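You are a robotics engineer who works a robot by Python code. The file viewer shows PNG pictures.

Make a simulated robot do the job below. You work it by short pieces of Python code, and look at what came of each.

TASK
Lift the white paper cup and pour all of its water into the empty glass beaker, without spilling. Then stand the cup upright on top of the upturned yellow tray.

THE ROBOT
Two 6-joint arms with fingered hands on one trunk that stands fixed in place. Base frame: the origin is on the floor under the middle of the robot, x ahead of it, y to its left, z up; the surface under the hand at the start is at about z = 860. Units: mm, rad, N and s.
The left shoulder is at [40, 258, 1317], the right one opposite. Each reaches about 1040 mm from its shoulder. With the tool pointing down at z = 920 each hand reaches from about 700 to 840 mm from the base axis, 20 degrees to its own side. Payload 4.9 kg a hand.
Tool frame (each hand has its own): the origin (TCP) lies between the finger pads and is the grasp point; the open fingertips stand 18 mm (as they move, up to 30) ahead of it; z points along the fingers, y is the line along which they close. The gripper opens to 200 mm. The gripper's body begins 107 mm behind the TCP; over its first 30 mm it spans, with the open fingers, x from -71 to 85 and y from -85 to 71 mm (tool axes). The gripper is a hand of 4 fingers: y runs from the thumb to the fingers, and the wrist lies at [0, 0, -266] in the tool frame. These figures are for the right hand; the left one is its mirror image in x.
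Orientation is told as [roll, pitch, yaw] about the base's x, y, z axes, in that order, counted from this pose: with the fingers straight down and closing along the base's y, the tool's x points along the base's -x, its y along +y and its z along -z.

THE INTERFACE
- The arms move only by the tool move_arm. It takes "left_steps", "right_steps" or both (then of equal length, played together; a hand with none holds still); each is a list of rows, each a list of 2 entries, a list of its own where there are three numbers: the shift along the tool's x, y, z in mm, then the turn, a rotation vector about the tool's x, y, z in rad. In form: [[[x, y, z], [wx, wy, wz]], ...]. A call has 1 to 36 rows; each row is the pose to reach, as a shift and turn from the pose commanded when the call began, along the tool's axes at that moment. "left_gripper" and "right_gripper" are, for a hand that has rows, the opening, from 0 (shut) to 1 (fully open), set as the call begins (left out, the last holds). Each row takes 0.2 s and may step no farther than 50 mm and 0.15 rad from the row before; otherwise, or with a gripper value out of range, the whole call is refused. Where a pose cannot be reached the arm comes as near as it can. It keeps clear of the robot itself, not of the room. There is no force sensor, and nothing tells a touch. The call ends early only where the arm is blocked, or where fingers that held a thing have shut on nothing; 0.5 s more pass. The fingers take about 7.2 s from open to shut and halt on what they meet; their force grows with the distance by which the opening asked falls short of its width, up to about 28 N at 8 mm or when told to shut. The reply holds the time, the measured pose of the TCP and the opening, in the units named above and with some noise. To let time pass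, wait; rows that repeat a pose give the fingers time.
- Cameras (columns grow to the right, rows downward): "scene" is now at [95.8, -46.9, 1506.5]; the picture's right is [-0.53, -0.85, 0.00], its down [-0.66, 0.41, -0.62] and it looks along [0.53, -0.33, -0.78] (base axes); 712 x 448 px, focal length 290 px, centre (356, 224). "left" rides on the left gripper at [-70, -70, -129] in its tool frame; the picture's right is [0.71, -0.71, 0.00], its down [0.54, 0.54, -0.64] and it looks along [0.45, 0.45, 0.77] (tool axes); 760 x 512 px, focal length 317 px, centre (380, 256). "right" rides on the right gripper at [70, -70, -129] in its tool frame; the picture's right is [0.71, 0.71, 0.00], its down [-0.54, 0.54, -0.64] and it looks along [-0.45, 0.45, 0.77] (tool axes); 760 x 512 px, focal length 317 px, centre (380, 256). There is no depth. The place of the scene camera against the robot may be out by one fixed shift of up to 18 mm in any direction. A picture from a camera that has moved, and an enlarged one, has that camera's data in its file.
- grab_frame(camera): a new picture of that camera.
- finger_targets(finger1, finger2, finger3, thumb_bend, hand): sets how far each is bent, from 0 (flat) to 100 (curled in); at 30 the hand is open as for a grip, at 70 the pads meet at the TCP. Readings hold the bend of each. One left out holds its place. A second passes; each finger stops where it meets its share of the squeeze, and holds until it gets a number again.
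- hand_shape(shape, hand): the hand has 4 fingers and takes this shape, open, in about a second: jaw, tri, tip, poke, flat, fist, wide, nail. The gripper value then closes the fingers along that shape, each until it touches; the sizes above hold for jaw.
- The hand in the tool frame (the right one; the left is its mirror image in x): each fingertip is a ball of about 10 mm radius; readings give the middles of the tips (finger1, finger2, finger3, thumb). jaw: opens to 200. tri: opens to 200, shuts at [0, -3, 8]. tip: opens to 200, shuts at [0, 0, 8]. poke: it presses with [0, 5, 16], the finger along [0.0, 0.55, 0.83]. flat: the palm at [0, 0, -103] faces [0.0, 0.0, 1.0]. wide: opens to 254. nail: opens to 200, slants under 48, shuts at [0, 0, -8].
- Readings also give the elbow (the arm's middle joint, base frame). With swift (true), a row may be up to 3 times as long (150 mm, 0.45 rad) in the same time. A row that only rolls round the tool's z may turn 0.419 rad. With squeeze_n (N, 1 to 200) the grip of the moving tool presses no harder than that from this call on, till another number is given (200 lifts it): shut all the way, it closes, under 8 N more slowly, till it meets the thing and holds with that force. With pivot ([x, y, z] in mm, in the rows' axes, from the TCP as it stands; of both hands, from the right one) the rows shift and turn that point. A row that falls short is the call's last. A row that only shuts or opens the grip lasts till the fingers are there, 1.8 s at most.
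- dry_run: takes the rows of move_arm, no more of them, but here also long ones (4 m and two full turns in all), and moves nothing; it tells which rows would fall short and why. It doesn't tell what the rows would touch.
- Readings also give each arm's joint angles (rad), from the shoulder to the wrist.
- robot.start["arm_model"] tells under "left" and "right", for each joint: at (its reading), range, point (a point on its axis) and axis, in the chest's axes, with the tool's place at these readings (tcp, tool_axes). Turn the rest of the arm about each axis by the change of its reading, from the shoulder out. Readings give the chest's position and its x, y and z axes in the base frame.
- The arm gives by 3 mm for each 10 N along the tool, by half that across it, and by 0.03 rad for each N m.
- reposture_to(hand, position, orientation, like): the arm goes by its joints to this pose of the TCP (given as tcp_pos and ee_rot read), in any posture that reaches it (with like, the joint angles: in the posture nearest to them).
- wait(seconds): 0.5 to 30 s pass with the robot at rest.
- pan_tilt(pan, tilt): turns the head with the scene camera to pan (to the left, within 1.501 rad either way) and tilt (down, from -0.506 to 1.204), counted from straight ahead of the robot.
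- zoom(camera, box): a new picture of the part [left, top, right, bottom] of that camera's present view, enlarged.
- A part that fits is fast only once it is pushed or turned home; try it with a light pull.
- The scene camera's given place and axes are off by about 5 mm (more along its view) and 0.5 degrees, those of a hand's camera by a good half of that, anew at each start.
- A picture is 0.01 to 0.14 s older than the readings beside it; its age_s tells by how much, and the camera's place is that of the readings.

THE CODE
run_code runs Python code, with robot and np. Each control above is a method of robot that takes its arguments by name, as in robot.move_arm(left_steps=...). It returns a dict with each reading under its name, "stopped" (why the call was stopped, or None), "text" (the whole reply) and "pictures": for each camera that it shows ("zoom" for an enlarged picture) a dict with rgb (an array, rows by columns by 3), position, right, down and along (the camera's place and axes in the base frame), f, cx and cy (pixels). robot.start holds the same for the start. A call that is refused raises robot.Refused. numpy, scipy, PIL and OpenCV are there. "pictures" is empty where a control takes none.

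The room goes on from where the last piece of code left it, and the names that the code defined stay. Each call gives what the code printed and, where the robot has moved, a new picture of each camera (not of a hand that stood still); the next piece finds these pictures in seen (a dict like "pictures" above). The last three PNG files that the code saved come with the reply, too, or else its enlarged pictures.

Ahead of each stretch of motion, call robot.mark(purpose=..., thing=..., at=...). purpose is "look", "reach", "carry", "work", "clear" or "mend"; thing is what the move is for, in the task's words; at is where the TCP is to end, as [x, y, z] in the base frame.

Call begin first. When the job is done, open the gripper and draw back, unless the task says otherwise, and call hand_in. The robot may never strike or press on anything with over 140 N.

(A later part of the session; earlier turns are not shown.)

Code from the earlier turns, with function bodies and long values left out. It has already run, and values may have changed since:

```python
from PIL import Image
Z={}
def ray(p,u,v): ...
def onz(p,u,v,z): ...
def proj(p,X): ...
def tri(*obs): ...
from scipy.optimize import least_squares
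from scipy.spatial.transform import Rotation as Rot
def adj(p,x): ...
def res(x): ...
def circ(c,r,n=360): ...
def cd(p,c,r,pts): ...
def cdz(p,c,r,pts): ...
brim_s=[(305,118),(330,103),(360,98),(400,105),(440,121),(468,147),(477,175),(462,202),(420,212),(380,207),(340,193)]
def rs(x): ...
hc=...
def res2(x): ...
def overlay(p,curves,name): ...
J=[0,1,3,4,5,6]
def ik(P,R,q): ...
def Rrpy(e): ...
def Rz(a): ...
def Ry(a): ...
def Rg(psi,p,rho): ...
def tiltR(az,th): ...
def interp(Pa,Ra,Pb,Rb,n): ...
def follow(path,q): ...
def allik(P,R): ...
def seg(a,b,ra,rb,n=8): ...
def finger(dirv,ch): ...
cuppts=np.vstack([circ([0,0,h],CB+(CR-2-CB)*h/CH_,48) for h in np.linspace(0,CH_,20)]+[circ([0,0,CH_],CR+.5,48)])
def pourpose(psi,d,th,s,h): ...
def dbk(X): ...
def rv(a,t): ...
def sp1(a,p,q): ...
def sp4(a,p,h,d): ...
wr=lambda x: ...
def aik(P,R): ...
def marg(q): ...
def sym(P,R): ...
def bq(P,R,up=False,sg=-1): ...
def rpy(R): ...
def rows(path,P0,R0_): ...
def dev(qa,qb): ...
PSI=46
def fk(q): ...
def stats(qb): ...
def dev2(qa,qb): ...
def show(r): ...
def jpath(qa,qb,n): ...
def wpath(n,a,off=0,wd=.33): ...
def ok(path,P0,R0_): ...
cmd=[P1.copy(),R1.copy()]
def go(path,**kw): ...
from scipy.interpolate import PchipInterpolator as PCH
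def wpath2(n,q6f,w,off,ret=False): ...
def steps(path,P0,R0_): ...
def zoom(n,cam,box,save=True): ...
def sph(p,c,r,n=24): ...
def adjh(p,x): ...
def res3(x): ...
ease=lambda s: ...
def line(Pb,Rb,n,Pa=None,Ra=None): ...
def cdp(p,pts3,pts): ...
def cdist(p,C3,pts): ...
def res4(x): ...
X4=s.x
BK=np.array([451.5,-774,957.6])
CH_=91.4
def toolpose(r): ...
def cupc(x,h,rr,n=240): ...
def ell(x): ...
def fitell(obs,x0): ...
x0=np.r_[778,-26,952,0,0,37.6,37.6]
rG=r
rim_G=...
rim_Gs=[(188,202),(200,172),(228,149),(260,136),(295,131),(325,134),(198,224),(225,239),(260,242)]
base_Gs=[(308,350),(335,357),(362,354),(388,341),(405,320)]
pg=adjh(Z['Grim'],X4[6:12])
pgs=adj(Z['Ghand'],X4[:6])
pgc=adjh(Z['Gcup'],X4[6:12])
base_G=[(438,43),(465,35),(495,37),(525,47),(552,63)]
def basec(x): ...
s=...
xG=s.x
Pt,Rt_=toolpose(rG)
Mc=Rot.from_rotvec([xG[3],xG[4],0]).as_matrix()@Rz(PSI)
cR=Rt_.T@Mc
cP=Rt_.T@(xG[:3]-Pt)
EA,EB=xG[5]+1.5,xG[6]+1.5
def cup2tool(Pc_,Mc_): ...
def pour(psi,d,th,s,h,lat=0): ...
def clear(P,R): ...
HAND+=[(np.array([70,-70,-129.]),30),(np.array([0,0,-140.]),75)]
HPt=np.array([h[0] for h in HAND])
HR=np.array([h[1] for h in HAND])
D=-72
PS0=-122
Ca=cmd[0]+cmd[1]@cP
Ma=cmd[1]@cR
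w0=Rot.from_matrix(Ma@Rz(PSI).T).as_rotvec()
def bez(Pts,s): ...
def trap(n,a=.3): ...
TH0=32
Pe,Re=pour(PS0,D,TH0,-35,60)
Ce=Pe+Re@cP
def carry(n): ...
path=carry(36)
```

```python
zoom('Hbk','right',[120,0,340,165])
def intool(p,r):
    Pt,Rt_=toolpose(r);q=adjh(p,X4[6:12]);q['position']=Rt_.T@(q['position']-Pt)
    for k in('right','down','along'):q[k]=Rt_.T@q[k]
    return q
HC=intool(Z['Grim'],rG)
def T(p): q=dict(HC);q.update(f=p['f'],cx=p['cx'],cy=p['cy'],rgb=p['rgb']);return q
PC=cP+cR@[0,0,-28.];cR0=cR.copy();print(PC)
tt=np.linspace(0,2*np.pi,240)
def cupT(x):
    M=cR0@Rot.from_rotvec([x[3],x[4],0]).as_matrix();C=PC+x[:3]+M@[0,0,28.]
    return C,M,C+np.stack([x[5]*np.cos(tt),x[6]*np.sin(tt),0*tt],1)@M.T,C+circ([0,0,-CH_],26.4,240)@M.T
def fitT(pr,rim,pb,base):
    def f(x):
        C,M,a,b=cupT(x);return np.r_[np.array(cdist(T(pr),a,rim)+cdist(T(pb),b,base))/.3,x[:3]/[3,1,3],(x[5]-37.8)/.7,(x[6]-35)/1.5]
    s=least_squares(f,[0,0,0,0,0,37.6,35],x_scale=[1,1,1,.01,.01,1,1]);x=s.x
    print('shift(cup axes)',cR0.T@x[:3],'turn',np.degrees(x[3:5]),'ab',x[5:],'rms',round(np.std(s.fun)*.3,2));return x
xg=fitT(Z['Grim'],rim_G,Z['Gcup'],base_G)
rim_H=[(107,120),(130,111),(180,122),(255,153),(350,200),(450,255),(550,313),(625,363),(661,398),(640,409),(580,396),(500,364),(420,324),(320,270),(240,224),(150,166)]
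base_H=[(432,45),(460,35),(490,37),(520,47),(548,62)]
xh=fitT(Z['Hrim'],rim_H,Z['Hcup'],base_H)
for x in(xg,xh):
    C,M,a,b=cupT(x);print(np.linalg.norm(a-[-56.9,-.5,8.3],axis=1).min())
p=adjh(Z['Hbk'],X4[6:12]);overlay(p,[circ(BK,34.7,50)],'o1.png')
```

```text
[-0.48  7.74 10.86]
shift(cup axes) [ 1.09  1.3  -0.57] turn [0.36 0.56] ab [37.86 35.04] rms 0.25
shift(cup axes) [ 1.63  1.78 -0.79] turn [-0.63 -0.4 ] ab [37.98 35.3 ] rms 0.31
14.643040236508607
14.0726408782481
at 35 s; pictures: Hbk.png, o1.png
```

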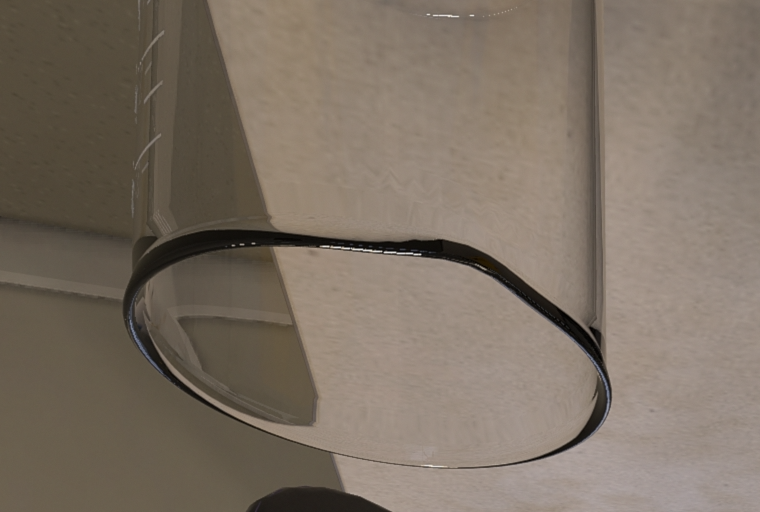

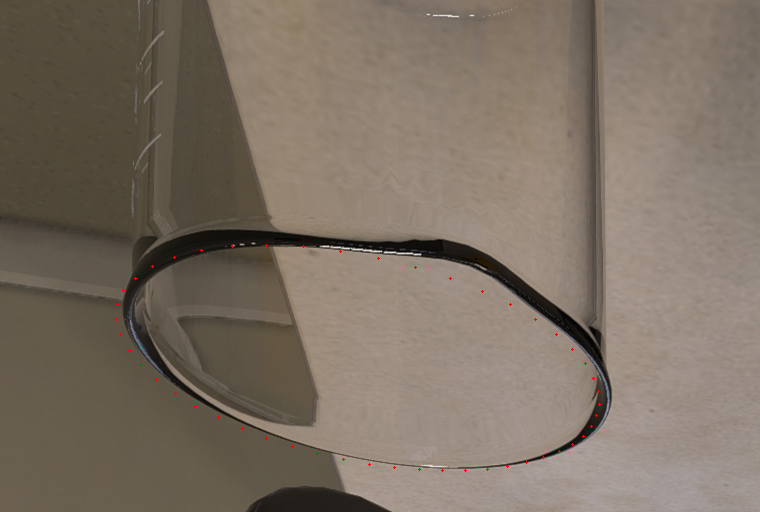

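```python
brim_H=[(128,305),(140,272),(185,247),(240,239),(140,345),(180,385),(240,422),(320,450),(400,464),(470,468),(540,459),(585,435),(606,398),(597,358)]
p=adjh(Z['Hbk'],X4[6:12]);ps=adj(Z['beaker'],X4[:6])
s=least_squares(lambda x:np.r_[np.array(cdist(p,circ(x[:3],x[3]),brim_H))/.5,np.array(cdist(ps,circ(x[:3],x[3]),brim_s))/2],np.r_[BK,34.7]);print(s.x,np.std(s.fun))
BK=s.x[:3].copy();BK[2]=max(BK[2],957.)
cP,cR,_,_=cupT(xh);EA,EB=xh[5]+1.5,xh[6]+1.5
KT=[32,47,60,80,100,114]
fpsi=PCH(KT,[-122,-134,-141,-151,-158,-162]);fd=PCH(KT,[-72,-70,-69,-67,-67,-68]);fs=PCH(KT,[-35,-17,-17,-16,-13,-11]);fh=PCH(KT,[60,39,36,31,28,30])
def pth(th): return pour(float(fpsi(th)),float(fd(th)),th,float(fs(th)),float(fh(th)))
print(pth(32)[0]-cmd[0],Rot.from_matrix(pth(32)[1]@cmd[1].T).as_rotvec())
for th in(32,40,47,55,65,75,85,95,105,114):
    P,R=pth(th);q=bq(P,R);print(th,P.round(),q[J],fk(q)[2][3].round(),fk(q)[2][5].round(),np.round(clear(P,R),1),(P+R@[70,-70,-129]).round())
print(robot.dry_run(right_steps=rows([pth(t) for t in np.linspace(34,114,30)],*cmd))['text'])
```

```text
[ 452.08 -775.98  955.68   35.34] 0.5067909444489798
[ 0.21  0.49 -0.31] [-0.   -0.01  0.  ]
32 [ 525. -780. 1016.] [ 0.25  0.97  1.58  0.9  -2.12  1.36] [ 124. -566. 1121.] [ 514. -591. 1203.] [30.7 36.5] [ 522. -619. 1036.]
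40 [ 512. -783. 1007.] [ 0.16  1.02  1.62  0.89 -2.06  1.58] [ 103. -576. 1130.] [ 498. -587. 1187.] [16.5 23.4] [ 525. -621. 1023.]
47 [ 506. -785. 1005.] [ 0.1   1.05  1.65  0.85 -2.03  1.75] [  92. -581. 1135.] [ 489. -581. 1175.] [12.  19.9] [ 532. -624. 1018.]
55 [ 504. -787. 1008.] [ 0.06  1.06  1.68  0.78 -1.99  1.91] [  83. -584. 1137.] [ 481. -574. 1165.] [12.9 23.3] [ 540. -629. 1016.]
65 [ 501. -790. 1012.] [ 0.01  1.06  1.71  0.67 -1.96  2.1 ] [  74. -583. 1133.] [ 473. -563. 1148.] [13.6 26.7] [ 549. -634. 1015.]
75 [ 496. -790. 1015.] [-0.02  1.02  1.73  0.53 -1.96  2.28] [  68. -576. 1121.] [ 466. -551. 1127.] [14.1 28.7] [ 556. -639. 1013.]
85 [ 491. -789. 1017.] [-0.03  0.94  1.72  0.33 -1.96  2.42] [  66. -560. 1097.] [ 464. -538. 1100.] [13.9 27.2] [ 561. -643. 1009.]
95 [ 485. -787. 1019.] [-0.03  0.85  1.69  0.1  -1.95  2.53] [  66. -538. 1069.] [ 465. -526. 1069.] [13.6 25.6] [ 565. -646. 1004.]
105 [ 479. -783. 1021.] [-0.01  0.75  1.63 -0.14 -1.93  2.65] [  71. -513. 1044.] [ 470. -518. 1036.] [14.4 25.7] [ 569. -650. 1000.]
114 [ 474. -779. 1024.] [ 0.04  0.66  1.54 -0.35 -1.93  2.76] [  84. -488. 1024.] [ 482. -514. 1006.] [12.8 27.6] [ 575. -655.  995.]
every row is in reach
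right fingertips at the last pose, as now bent (base frame): [[524.0, -787.0, 1058.0], [448.0, -789.0, 1065.0], [426.0, -788.0, 993.0], [490.0, -790.0, 1000.0]]
at 35 s; pictures: scene
```

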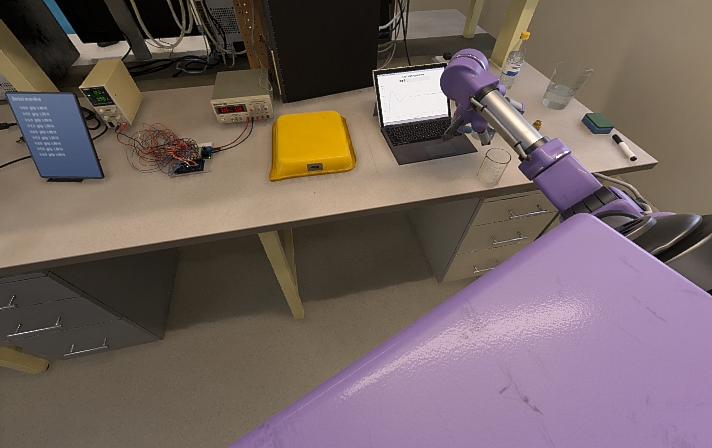

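```python
fh=PCH(KT,[60,37,33,28,25,28])
ths=list(32+np.cumsum([.4,.9,1.4,1.8,2,2,1.9,1.7,1.5,1.4]))+list(np.linspace(48,60,13))
robot.mark(purpose="work",thing="pour the water into the empty glass beaker",at=pth(114)[0].tolist())
r=go([pth(t) for t in ths]);show(r);rI=r
Image.fromarray(r['pictures']['right']['rgb'][::-1,::-1]).save('o1.png')
zoom('Ibk','right',[130,0,480,330]);zoom('Ihand','scene',[455,115,545,195]);
```

```text
t 40.1 stopped None err [ 1.3  -0.35 -0.14] [ 0.  4. -1.] q [0.037, 1.047, 0.0, 1.691, 0.712, -1.972, 1.991]
{'stopped': None, 'time': 40.1, 'right_tcp_pos': [504.0, -789.0, 1007.0], 'right_ee_rot': [0.983, -0.115, -2.95], 'right_opening': 52.1, 'right_shape': 'fingers', 'right_bend': [50.0, 54.0, 51.0, 62.0], 'right_fingertips': [[60.5, -0.1, 7.4], [0.6, 47.2, 12.5], [-56.9, -0.5, 8.3], [0.8, -30.4, 7.7]], 'right_joint angles': [0.037, 1.047, 0.0, 1.691, 0.712, -1.972, 1.991], 'right_elbow': [81.3, -581.1, 1130.6], "right joints allow a turn about the tool's z of": [0.873, -4.887]}
Traceback (most recent call last):
  File "code50", line 6, in <module>
    Image.fromarray(r['pictures']['right']['rgb'][::-1,::-1]).save('o1.png')
                    ~~~~~~~~~~~~~^^^^^^^^^
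KeyError: 'right'
at 40 s; pictures: scene, right
```

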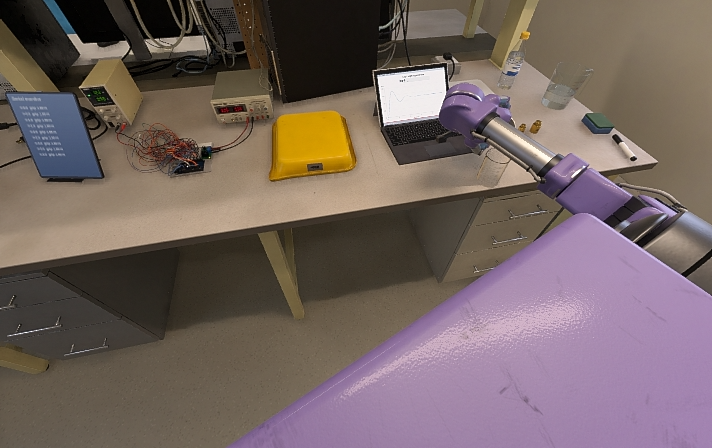

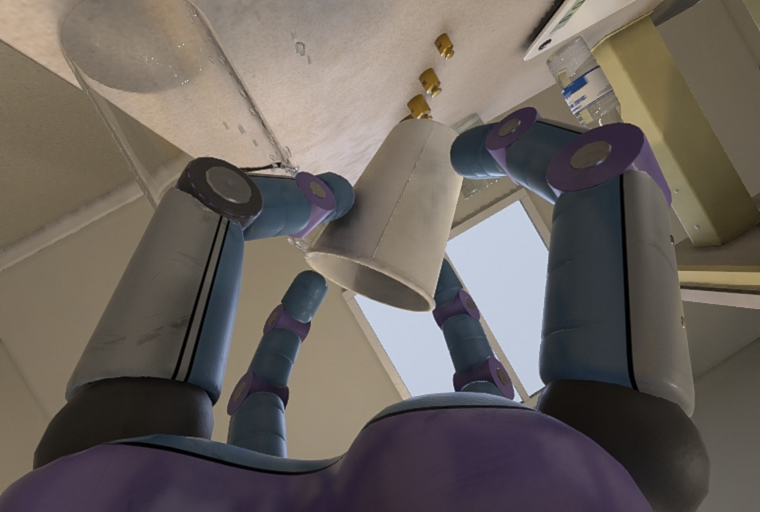

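```python
VI=seen['right']
zoom('Ibk','right',[40,0,460,290]);zoom('Ihand','scene',[455,125,535,195]);zoom('Irim','right',[285,225,445,335],False);zoom('Icup','right',[250,100,520,330],False)
Image.fromarray(VI['rgb'][0:290,120:440]).resize((1120,1015),Image.LANCZOS).save('o1.png')
```

```text
at 44 s; pictures: Ibk.png, Ihand.png, o1.png
```

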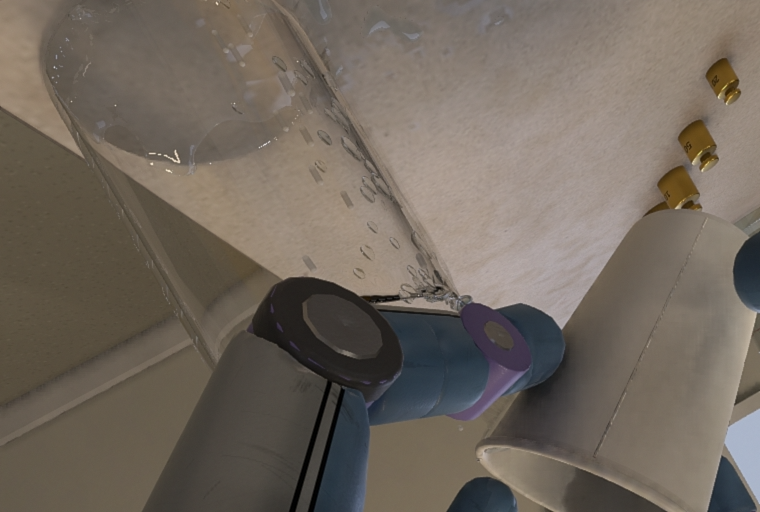

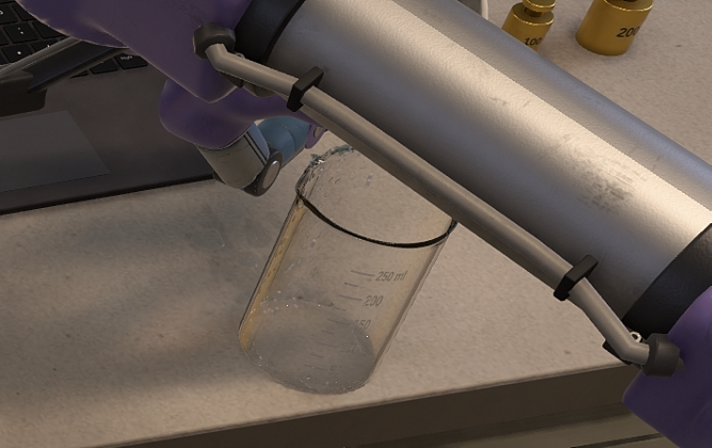

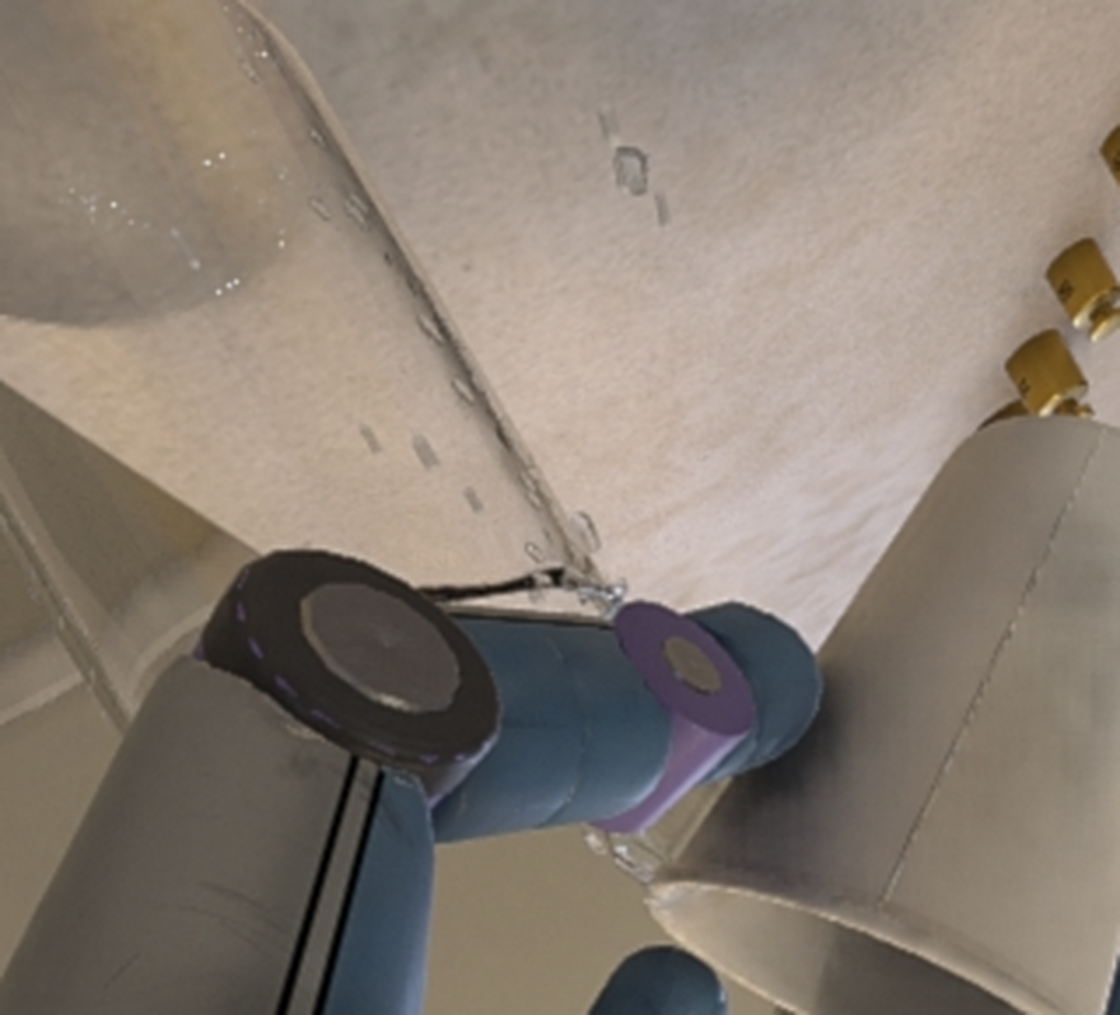

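```python
Image.fromarray(Z['Irim']['rgb']).save('o1.png');Image.fromarray(Z['Icup']['rgb']).save('o2.png')
zoom('Jlip','right',[220,140,380,280]);
```

```text
at 48 s; pictures: o1.png, o2.png, Jlip.png
```

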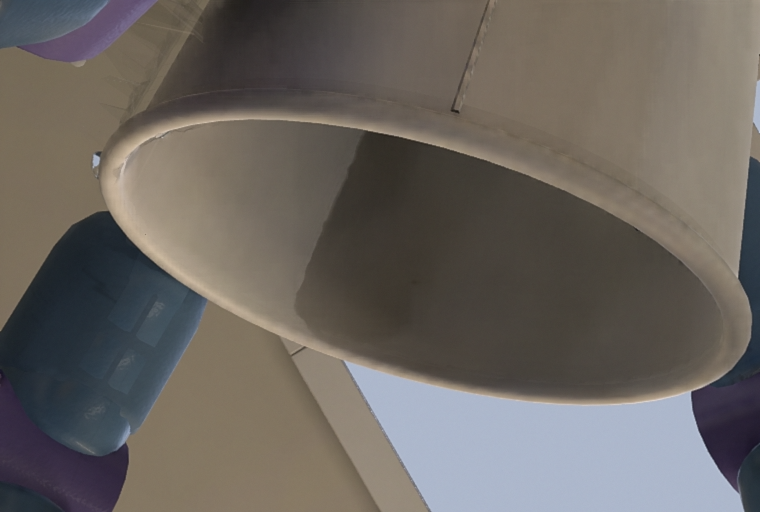

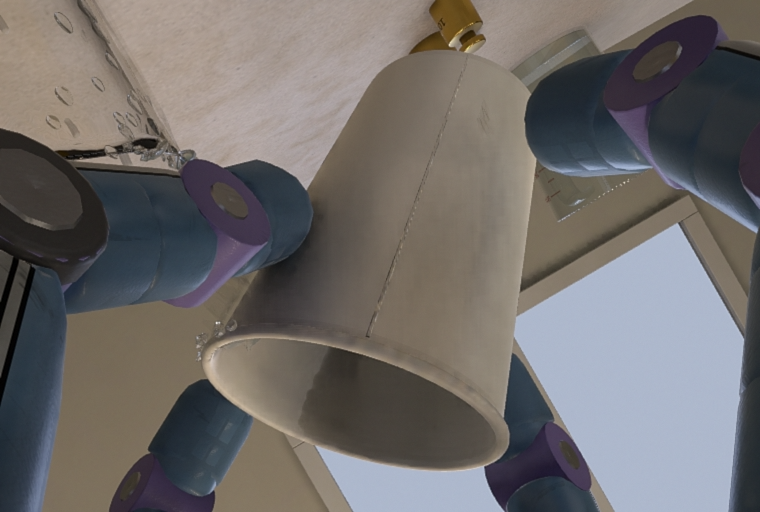

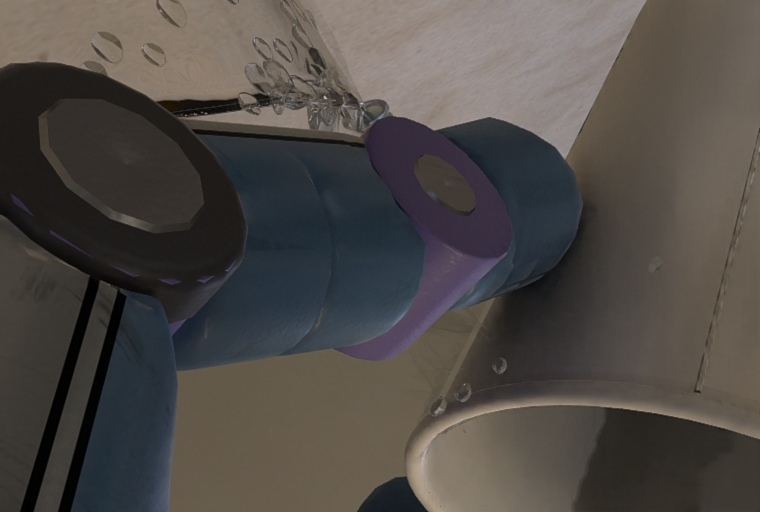

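```python
Pm,Rm=pour(-141,-71,50,-10,47,17)
path=line(Pm,Rm,7);cl=[min(clear(P,R)) for P,R in path]
if min(cl)>7:
    robot.mark(purpose="mend",thing="white paper cup",at=Pm.tolist())
    r=go(path);rJ=r
print(np.round(cl))
fr=[robot.zoom(camera='right',box=[250,100,520,330])['pictures']['zoom'] for i in range(6)]
Image.fromarray(np.vstack([np.hstack([f['rgb'][:,150:600] for f in fr[:3]]),np.hstack([f['rgb'][:,150:600] for f in fr[3:]])])).save('o1.png')
zoom('Jtab','scene',[440,135,540,205]);show(r)
```

```text
t 49.4 stopped None err [ 0.98 -0.84 -0.44] [-0.  3.  3.] q [0.117, 1.049, 0.0, 1.621, 0.846, -2.1, 1.874]
[11. 11. 13. 15. 18. 19. 20.]
{'stopped': None, 'time': 49.4, 'right_tcp_pos': [489.9, -803.4, 1014.3], 'right_ee_rot': [0.886, -0.263, -2.943], 'right_opening': 51.9, 'right_shape': 'fingers', 'right_bend': [50.0, 55.0, 51.0, 62.0], 'right_fingertips': [[60.5, -0.1, 7.4], [1.8, 45.9, 11.6], [-56.9, -0.5, 8.3], [0.8, -30.4, 7.7]], 'right_joint angles': [0.117, 1.049, 0.0, 1.621, 0.846, -2.1, 1.874], 'right_elbow': [92.3, -580.0, 1135.4], "right joints allow a turn about the tool's z of": [1.047, -4.887]}
at 51 s; pictures: scene, right, o1.png, Jtab.png
```

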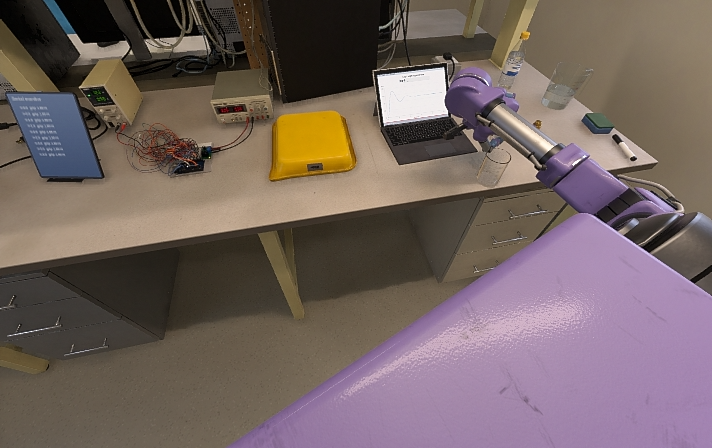

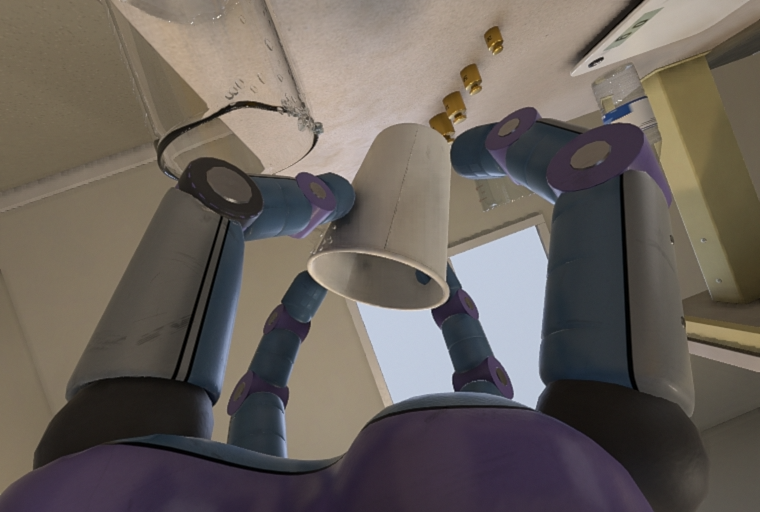

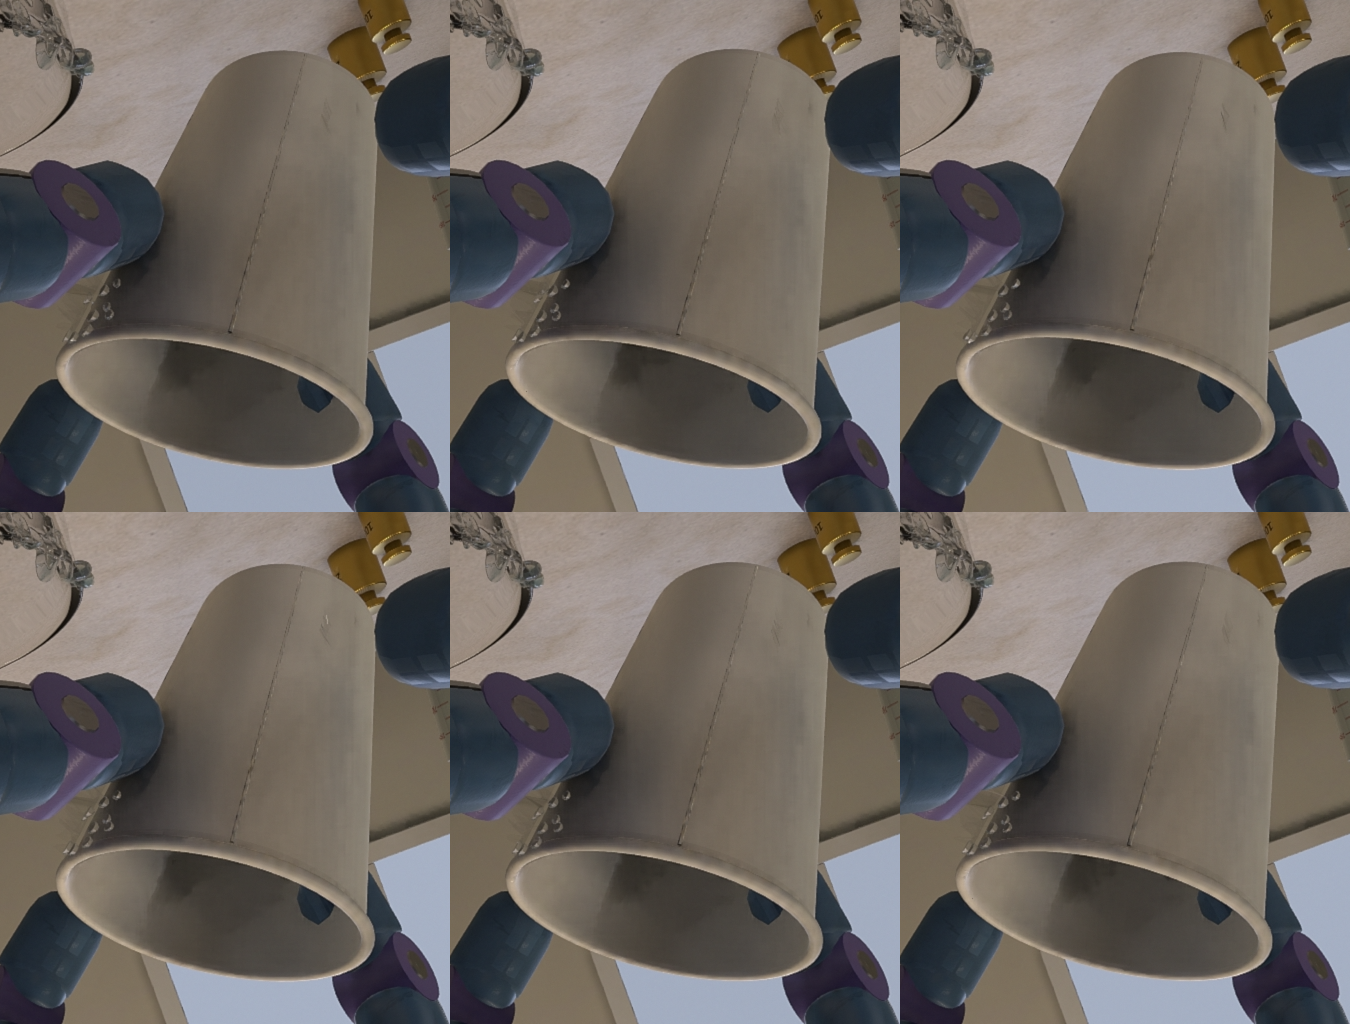

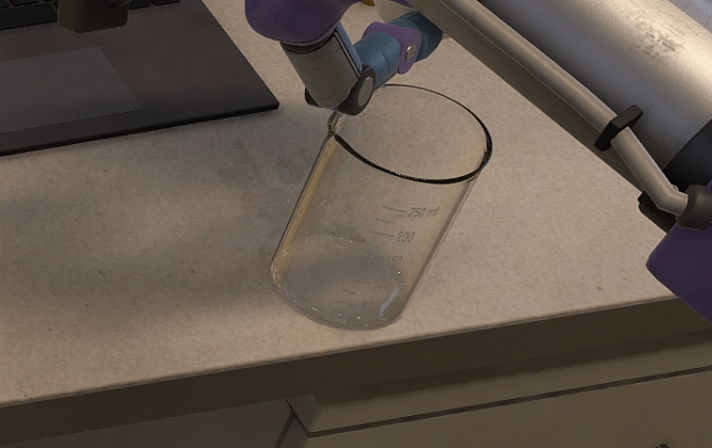

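```python
VJ=seen['right'];pj=adjh(VJ,X4[6:12])
f5=fr[5]
rim_J=[(u-900+150,v-512) for u,v in[(962,885),(972,860),(1005,846),(1060,843),(1120,853),(1180,872),(1230,899),(1260,928),(1265,950),(1240,971),(1190,978),(1120,971),(1050,952),(995,924)]]
base_J=[(u-900+150,v-512) for u,v in[(1120,585),(1150,567),(1180,562),(1215,567),(1250,583),(1272,607)]]
xj=fitT(f5,rim_J,f5,base_J)
xi=fitT(Z['Irim'],[(109,180),(122,142),(170,116),(260,105),(370,114),(480,139),(590,180),(680,233),(732,292),(735,345),(690,385),(600,400),(480,390),(350,357),(230,305),(140,240)],Z['Icup'],[(385,66),(410,53),(440,50),(475,55),(505,68)])
Pt,Rt_=toolpose(rI);az=-141-69;F_=Rz(az)
print('drops on rim',[((onz(pj,u,v,956)-BK)@F_).round() for u,v in[(283,108),(300,112),(308,122),(318,128)]])
for nm,x in(('H',xh),('I',xi),('J',xj)):
    C,M,a,b=cupT(x);W=Pt+a@Rt_.T;lip=W[W[:,2].argmin()];ax=Rt_@M[:,2]
    print(nm,'lip',((lip-BK)@F_).round(1),'tilt',np.degrees(np.arccos(ax[2])).round(1),'az',np.degrees(np.arctan2(ax[1],ax[0])).round(1),proj(adjh(VI,X4[6:12]),[lip,lip-[0,0,10],lip-[0,0,33],lip-[0,0,125]]).round().tolist())
print('thumb',((Pt+np.array([[0,-30.5,8],[0,-47,-16],[0,-72,-50]])@Rt_.T-BK)@F_).round())
zoom('Kbk','right',[100,0,360,180]);zoom('Kcup','right',[250,100,520,330]);
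Image.fromarray(VI['rgb'][215:275,270:350]).resize((960,720),Image.BICUBIC).save('o1.png')
```

```text
shift(cup axes) [ 2.62  1.49 -0.6 ] turn [ -3.4 -17.5] ab [38.65 34.32] rms 0.21
shift(cup axes) [ 0.72 -0.05  0.26] turn [ -0.94 -16.12] ab [39.69 33.08] rms 0.28
drops on rim [array([-21., -31.,  -1.]), array([-27., -26.,  -1.]), array([-31., -16.,  -1.]), array([-36.,  -8.,  -1.])]
H lip [-19.   -0.5  34.3] tilt 59.8 az 149.9 [[305.0, 249.0], [296.0, 233.0], [274.0, 196.0], [188.0, 46.0]]
I lip [-18.7 -14.2  39. ] tilt 55.1 az 132.1 [[309.0, 253.0], [299.0, 236.0], [276.0, 195.0], [181.0, 34.0]]
J lip [-19.3 -13.9  40.3] tilt 52.5 az 131.0 [[312.0, 255.0], [301.0, 238.0], [278.0, 197.0], [184.0, 36.0]]
thumb [[-42. -20.  20.]
 [-23. -42.  20.]
 [  5. -74.  18.]]
at 55 s; pictures: Kbk.png, Kcup.png, o1.png
```

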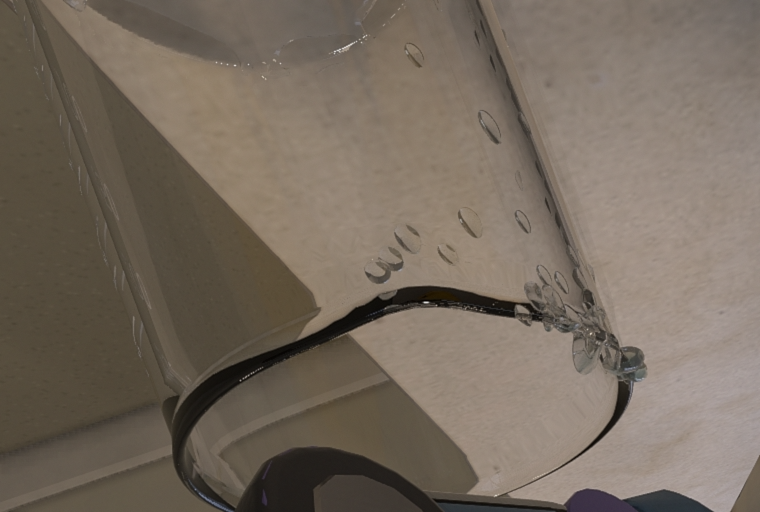

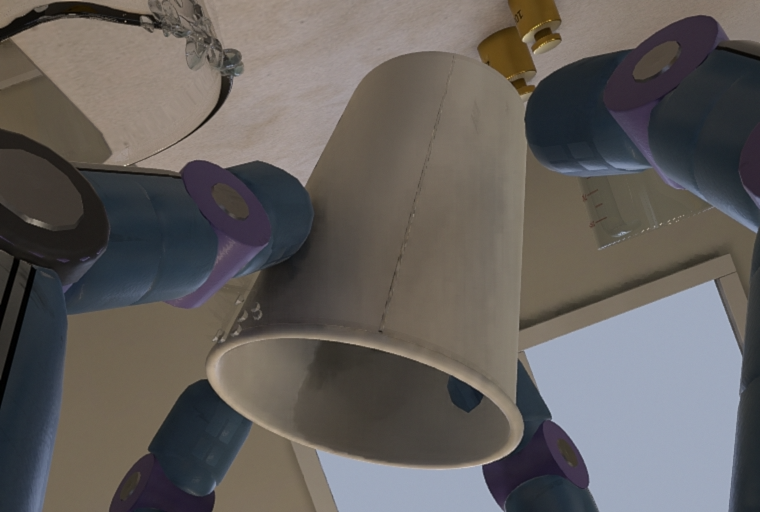

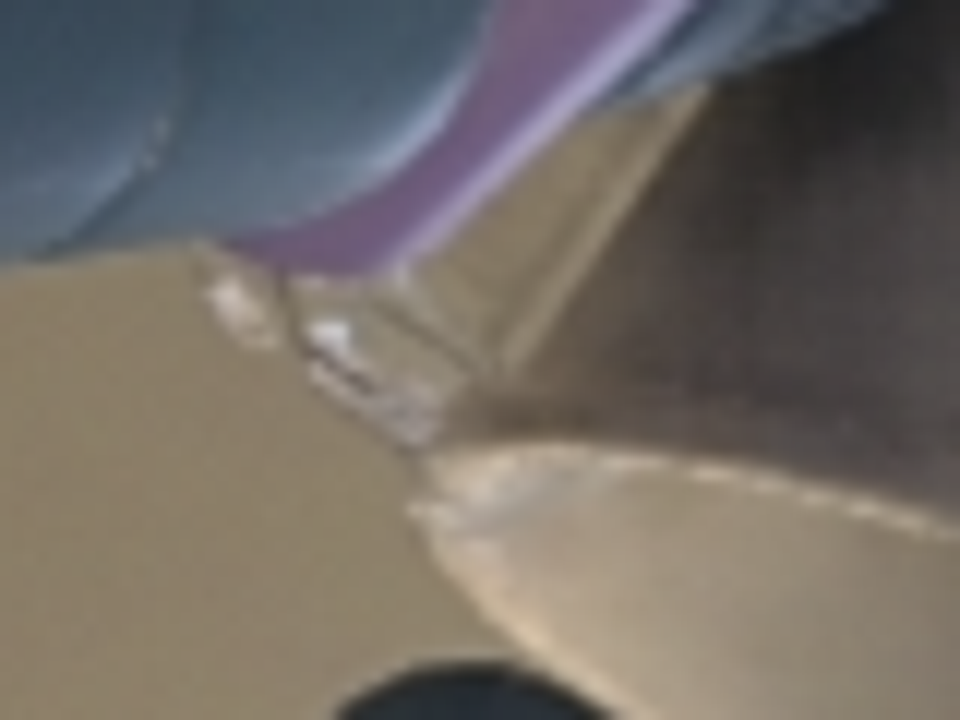

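```python
cP,cR,_,_=cupT(xj);EA,EB=xj[5]+1.5,xj[6]+1.5
def decomp(P,R):
    M=R@cR;th=np.degrees(np.arccos(M[2,2]));az=np.degrees(np.arctan2(M[1,2],M[0,2]));N=tiltR(az,th).T@M;psi=np.degrees(np.arctan2(N[1,0],N[0,0]));d=(az-psi+180)%360-180
    e=(P-pour(psi,d,th,0,0)[0])@Rz(az);return psi,d,th,e[0],e[2],e[1]
st0=decomp(*cmd);print('now psi,d,th,s,h,lat',np.round(st0,1),'pose I',np.round(decomp(*toolpose(rI)),1))
KT=[st0[2],55,64,75,86,98,110]
tab_=np.array([[st0[0],st0[0]-3,-144,-149,-154,-160,-165],[st0[1],-82,-80,-75,-69,-66,-66],[st0[3],-4,-11,-12,-11,-9,-8],[st0[4],47,46,43,36,32,36],[st0[5],4,4,3,2,2,2]])
ft=PCH(KT,tab_.T)
def pth2(th):
    psi,d,s_,h,lat=ft(th);return pour(psi,d,th,s_,h,lat)
for th in(st0[2],50,55,60,64,70,75,80,86,92,98,104,110):
    P,R=pth2(th);q=bq(P,R);psi,d,s_,h,lat=ft(th);F_=Rz(psi+d);lip=BK+F_@[s_,lat,h];t_=np.linspace(0,.1,21)[:,None]
    sc_=min((np.linalg.norm((lip+F_[:,0]*v*t_-[0,0,4905]*t_**2)[:,None]-(P+HPt@R.T)[None],axis=2)-HR).min() for v in(0,150,300))
    print(round(th),P.round(),q[J],fk(q)[2][5].round(),np.round(clear(P,R),1),'stream-finger',round(sc_,1),'twist',round(np.cross(R@cR[:,2],[0,0,1])@R[:,1],2))
print('twist in pose I',np.cross(Rt_@cR[:,2],[0,0,1])@Rt_[:,1])
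zoom('Kcup','right',[250,100,520,330]);
```

```text
now psi,d,th,s,h,lat [-148.   -86.2   43.8  -11.6   52.5   -5.2] pose I [-149.4  -79.7   52.5  -12.8   39.1  -19.5]
44 [ 489. -803. 1015.] [ 0.12  1.05  1.62  0.85 -2.1   1.88] [ 491. -592. 1177.] [20.  23.6] stream-finger 3.5 twist -0.06
50 [ 480. -801. 1015.] [ 0.02  1.1   1.68  0.81 -2.07  2.03] [ 476. -580. 1162.] [14.7 22.4] stream-finger 6.9 twist -0.1
55 [ 478. -799. 1016.] [-0.06  1.14  1.73  0.76 -2.01  2.12] [ 462. -571. 1150.] [11.4 24.9] stream-finger 9.3 twist -0.13
60 [ 482. -799. 1018.] [-0.21  1.28  1.79  0.72 -1.85  2.23] [ 439. -565. 1137.] [ 8.7 30.1] stream-finger 10.9 twist -0.15
64 [ 485. -798. 1020.] [-0.41  1.49  1.82  0.73 -1.72  2.42] [ 422. -563. 1126.] [ 6.8 33.8] stream-finger 12.3 twist -0.17
70 [ 485. -796. 1022.] [-0.4   1.42  1.83  0.61 -1.74  2.51] [ 415. -556. 1111.] [ 5.5 36.5] stream-finger 15.4 twist -0.22
75 [ 485. -795. 1023.] [-0.37  1.33  1.83  0.49 -1.77  2.55] [ 411. -551. 1098.] [ 5.7 37.8] stream-finger 18.2 twist -0.26
80 [ 485. -792. 1023.] [-0.38  1.3   1.84  0.39 -1.76  2.64] [ 404. -546. 1084.] [ 6.2 36.3] stream-finger 21.0 twist -0.32
86 [ 483. -788. 1022.] [-0.39  1.24  1.84  0.26 -1.75  2.73] [ 397. -541. 1066.] [ 7.1 32.4] stream-finger 23.7 twist -0.37
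92 [ 480. -786. 1021.] [-0.35  1.12  1.82  0.09 -1.75  2.76] [ 395. -535. 1045.] [ 7.6 29.9] stream-finger 25.1 twist -0.4
98 [ 477. -783. 1022.] [-0.29  0.99  1.78 -0.1  -1.74  2.78] [ 399. -529. 1023.] [ 7.9 28.7] stream-finger 24.4 twist -0.42
104 [ 474. -781. 1024.] [-0.23  0.87  1.72 -0.29 -1.74  2.79] [ 408. -525. 1001.] [ 8.7 29.8] stream-finger 24.4 twist -0.41
110 [ 471. -779. 1028.] [-0.18  0.78  1.65 -0.46 -1.74  2.84] [ 419. -523.  980.] [10.6 33. ] stream-finger 24.3 twist -0.39
twist in pose I -0.1541217212308308
at 58 s; pictures: Kcup.png
```

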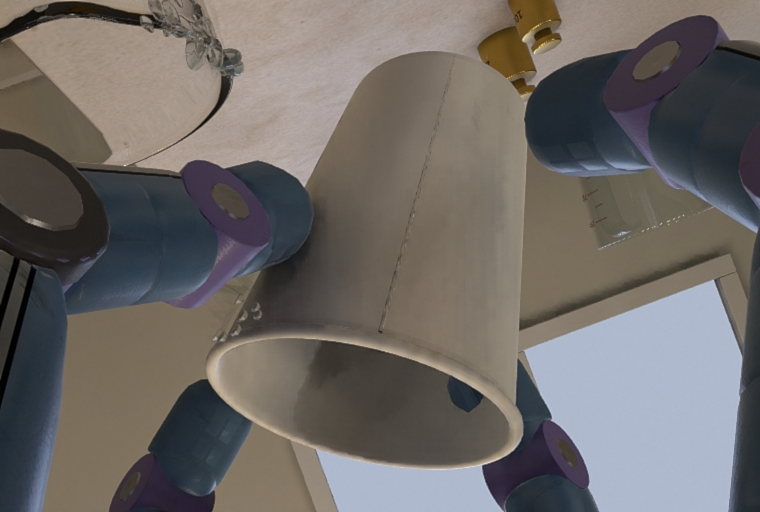

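```python
tab_=np.array([[st0[0],-156,-163,-171,-178,-183,-187],[st0[1],-82.5,-81,-76,-69,-66,-66],[st0[3],-4,-11,-12,-11,-9,-8],[st0[4],47,47,45,38,33,34],[st0[5],3,3,2,1,0,0]])
ft=PCH(KT,tab_.T)
inc=[.6,1.4,2.1,2.5,2.6,2.6,2.6,2.4,2.3,2.3,2.3,2.4,2.6,2.9,3.2,3.5,3.8,4,4,4,3.6,3,2.3,1.5,.7]
ths=st0[2]+np.cumsum(inc);path=[pth2(t) for t in ths]
for th,(P,R),st in zip(ths,path,steps(path,*cmd)):
    q=bq(P,R);print(round(th),P.round(),q[J],fk(q)[2][5].round(),np.round(clear(P,R),1),st,(P+R@[70,-70,-129]).round())
print(robot.dry_run(right_steps=rows(path,*cmd))['text'])
```

```text
44 [ 488. -802. 1015.] [ 0.11  1.05  1.63  0.85 -2.1   1.9 ] [ 490. -591. 1176.] [19.7 23.2] [1.11 0.01] [ 534. -647. 1022.]
46 [ 485. -802. 1014.] [ 0.09  1.06  1.64  0.84 -2.1   1.93] [ 487. -588. 1172.] [18.3 22.5] [2.43 0.03] [ 534. -647. 1021.]
48 [ 482. -801. 1014.] [ 0.07  1.06  1.65  0.82 -2.1   1.98] [ 484. -584. 1167.] [16.2 22. ] [3.18 0.04] [ 534. -647. 1018.]
50 [ 479. -801. 1014.] [ 0.06  1.05  1.66  0.79 -2.11  2.04] [ 482. -579. 1160.] [14.  22.2] [3.02 0.05] [ 534. -648. 1015.]
53 [ 477. -801. 1015.] [ 0.05  1.04  1.67  0.74 -2.12  2.09] [ 481. -575. 1154.] [12.1 23.4] [2.24 0.05] [ 537. -650. 1013.]
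56 [ 476. -801. 1016.] [ 0.06  1.01  1.66  0.69 -2.13  2.12] [ 483. -571. 1148.] [11.  25.4] [1.61 0.05] [ 540. -652. 1011.]
58 [ 476. -803. 1018.] [ 0.08  0.98  1.65  0.62 -2.14  2.15] [ 487. -568. 1141.] [ 9.9 28.4] [2.23 0.06] [ 545. -656. 1009.]
61 [ 476. -806. 1019.] [ 0.09  0.94  1.63  0.55 -2.14  2.17] [ 491. -567. 1134.] [ 8.5 31.3] [2.76 0.05] [ 550. -661. 1007.]
63 [ 476. -807. 1020.] [ 0.11  0.91  1.61  0.49 -2.14  2.18] [ 495. -565. 1128.] [ 7.4 33.8] [2.2  0.05] [ 554. -665. 1005.]
65 [ 476. -808. 1021.] [ 0.12  0.89  1.6   0.43 -2.15  2.21] [ 498. -563. 1122.] [ 6.7 35.6] [1.34 0.05] [ 558. -668. 1004.]
68 [ 476. -808. 1022.] [ 0.13  0.87  1.59  0.38 -2.14  2.24] [ 500. -560. 1116.] [ 6.2 37. ] [1.06 0.05] [ 561. -670. 1003.]
70 [ 476. -807. 1023.] [ 0.13  0.85  1.59  0.33 -2.14  2.27] [ 502. -558. 1110.] [ 6. 38.] [0.98 0.05] [ 564. -672. 1003.]
73 [ 476. -807. 1024.] [ 0.13  0.83  1.58  0.28 -2.13  2.31] [ 503. -555. 1104.] [ 6.1 39. ] [1.07 0.05] [ 567. -674. 1003.]
75 [ 476. -806. 1025.] [ 0.13  0.81  1.57  0.23 -2.12  2.35] [ 503. -551. 1097.] [ 6.6 39.8] [1.27 0.06] [ 570. -675. 1003.]
79 [ 476. -804. 1025.] [ 0.12  0.8   1.57  0.17 -2.1   2.4 ] [ 502. -547. 1089.] [ 7.5 39.4] [1.6  0.07] [ 573. -675. 1003.]
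82 [ 476. -802. 1024.] [ 0.11  0.78  1.57  0.11 -2.08  2.46] [ 500. -543. 1079.] [ 8.4 36.9] [2.27 0.08] [ 575. -674. 1004.]
86 [ 476. -800. 1024.] [ 0.1   0.76  1.57  0.04 -2.05  2.52] [ 498. -538. 1068.] [ 9.2 34.4] [2.44 0.08] [ 577. -673. 1003.]
90 [ 476. -797. 1023.] [ 0.1   0.73  1.55 -0.05 -2.03  2.57] [ 498. -534. 1054.] [ 9.6 32.3] [2.66 0.07] [ 578. -673. 1001.]
94 [ 475. -794. 1023.] [ 0.1   0.7   1.53 -0.14 -2.01  2.62] [ 498. -530. 1040.] [ 9.9 30.5] [2.89 0.07] [ 580. -672.  998.]
98 [ 474. -792. 1023.] [ 0.11  0.67  1.5  -0.24 -2.    2.67] [ 501. -528. 1024.] [10.  29.7] [2.64 0.07] [ 581. -673.  994.]
102 [ 473. -790. 1024.] [ 0.13  0.64  1.46 -0.33 -1.99  2.71] [ 506. -527. 1010.] [10.1 29.8] [2.34 0.07] [ 583. -676.  991.]
105 [ 472. -788. 1024.] [ 0.14  0.61  1.42 -0.41 -1.99  2.75] [ 510. -527.  999.] [10.3 30. ] [1.95 0.06] [ 585. -678.  988.]
107 [ 471. -787. 1025.] [ 0.15  0.6   1.39 -0.46 -1.99  2.78] [ 514. -527.  990.] [10.5 30.3] [1.51 0.04] [ 586. -679.  986.]
108 [ 471. -786. 1025.] [ 0.16  0.59  1.36 -0.49 -1.99  2.8 ] [ 516. -528.  984.] [10.7 30.6] [1.   0.03] [ 587. -681.  984.]
109 [ 471. -786. 1026.] [ 0.17  0.58  1.35 -0.5  -2.    2.81] [ 516. -528.  982.] [10.9 30.7] [0.47 0.01] [ 588. -681.  984.]
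every row is in reach
right fingertips at the last pose, as now bent (base frame): [[520.0, -797.0, 1059.0], [446.0, -787.0, 1066.0], [421.0, -791.0, 996.0], [485.0, -801.0, 1002.0]]
at 61 s; pictures: scene
```

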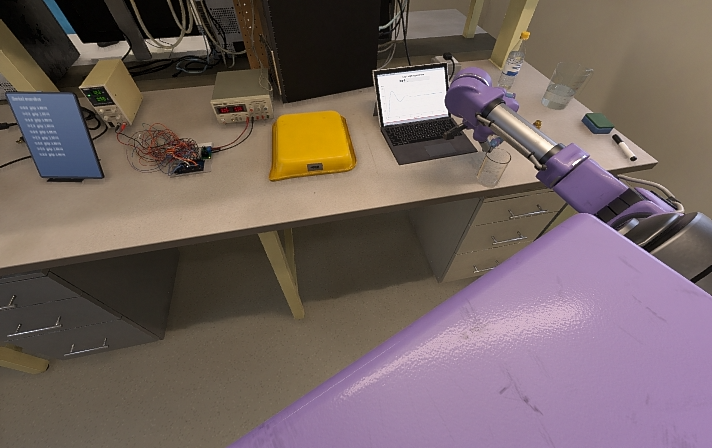

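```python
tab_[3,2:4]+=1.5;ft=PCH(KT,tab_.T);path=[pth2(t) for t in ths]
robot.mark(purpose="work",thing="pour the water into the empty glass beaker",at=path[-1][0].tolist())
r=go(path);show(r);rL=r
zoom('Lbk','right',[0,100,400,400]);zoom('Lcup','right',[250,100,520,330]);zoom('Lsc','scene',[440,115,550,200]);
```

```text
t 66.8 stopped None err [0.65 0.13 0.43] [3. 0. 7.] q [0.164, 0.583, 0.0, 1.36, -0.503, -1.993, 2.808]
{'stopped': None, 'time': 66.8, 'right_tcp_pos': [471.2, -785.9, 1026.1], 'right_ee_rot': [1.766, 0.567, 3.078], 'right_opening': 52.1, 'right_shape': 'fingers', 'right_bend': [50.0, 54.0, 51.0, 62.0], 'right_fingertips': [[60.5, -0.1, 7.4], [1.3, 46.3, 12.8], [-56.9, -0.5, 8.3], [0.8, -30.4, 7.7]], 'right_joint angles': [0.164, 0.583, 0.0, 1.36, -0.503, -1.993, 2.808], 'right_elbow': [125.5, -464.4, 1014.7], "right joints allow a turn about the tool's z of": [0.175, -5.76]}
at 67 s; pictures: scene, right, Lbk.png, Lcup.png, Lsc.png
```

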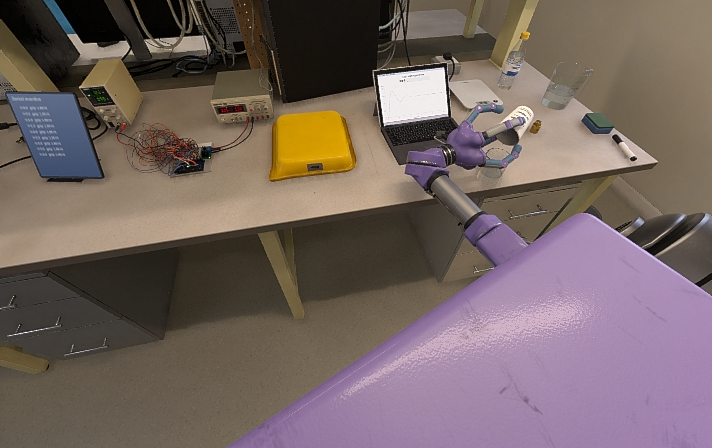

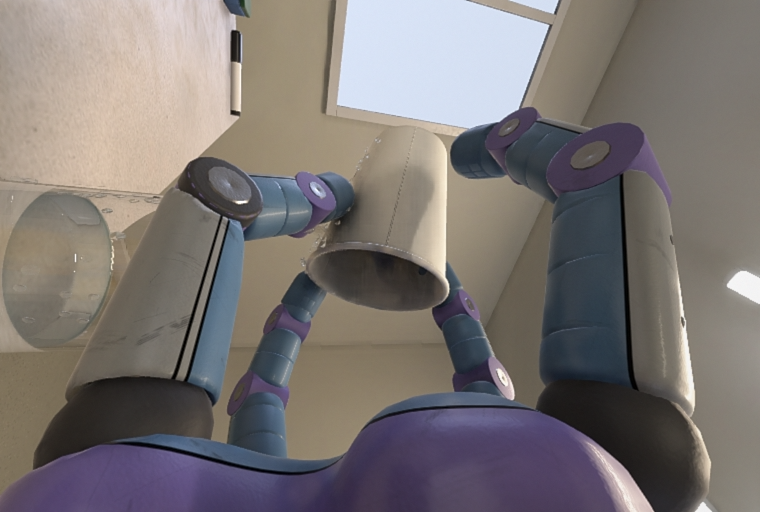

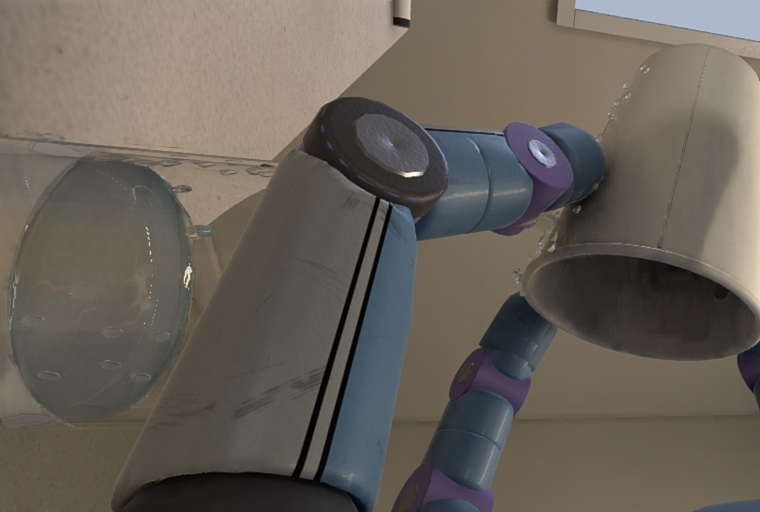

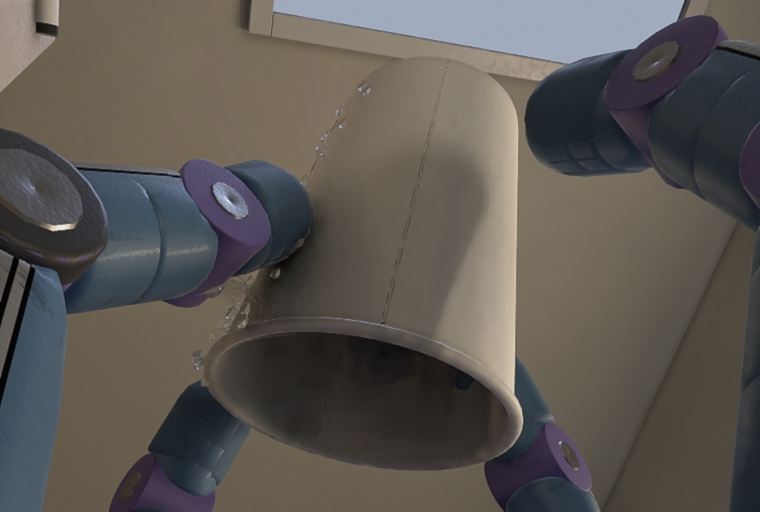

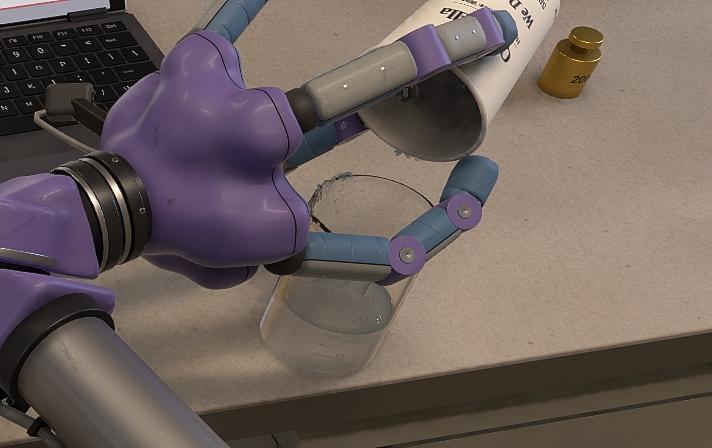

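```python
zoom('Mcup','right',[250,100,520,330]);zoom('Msc','scene',[485,100,545,155]);zoom('Mbk','right',[0,170,200,370]);
```

```text
at 67 s; pictures: Mcup.png, Msc.png, Mbk.png
```

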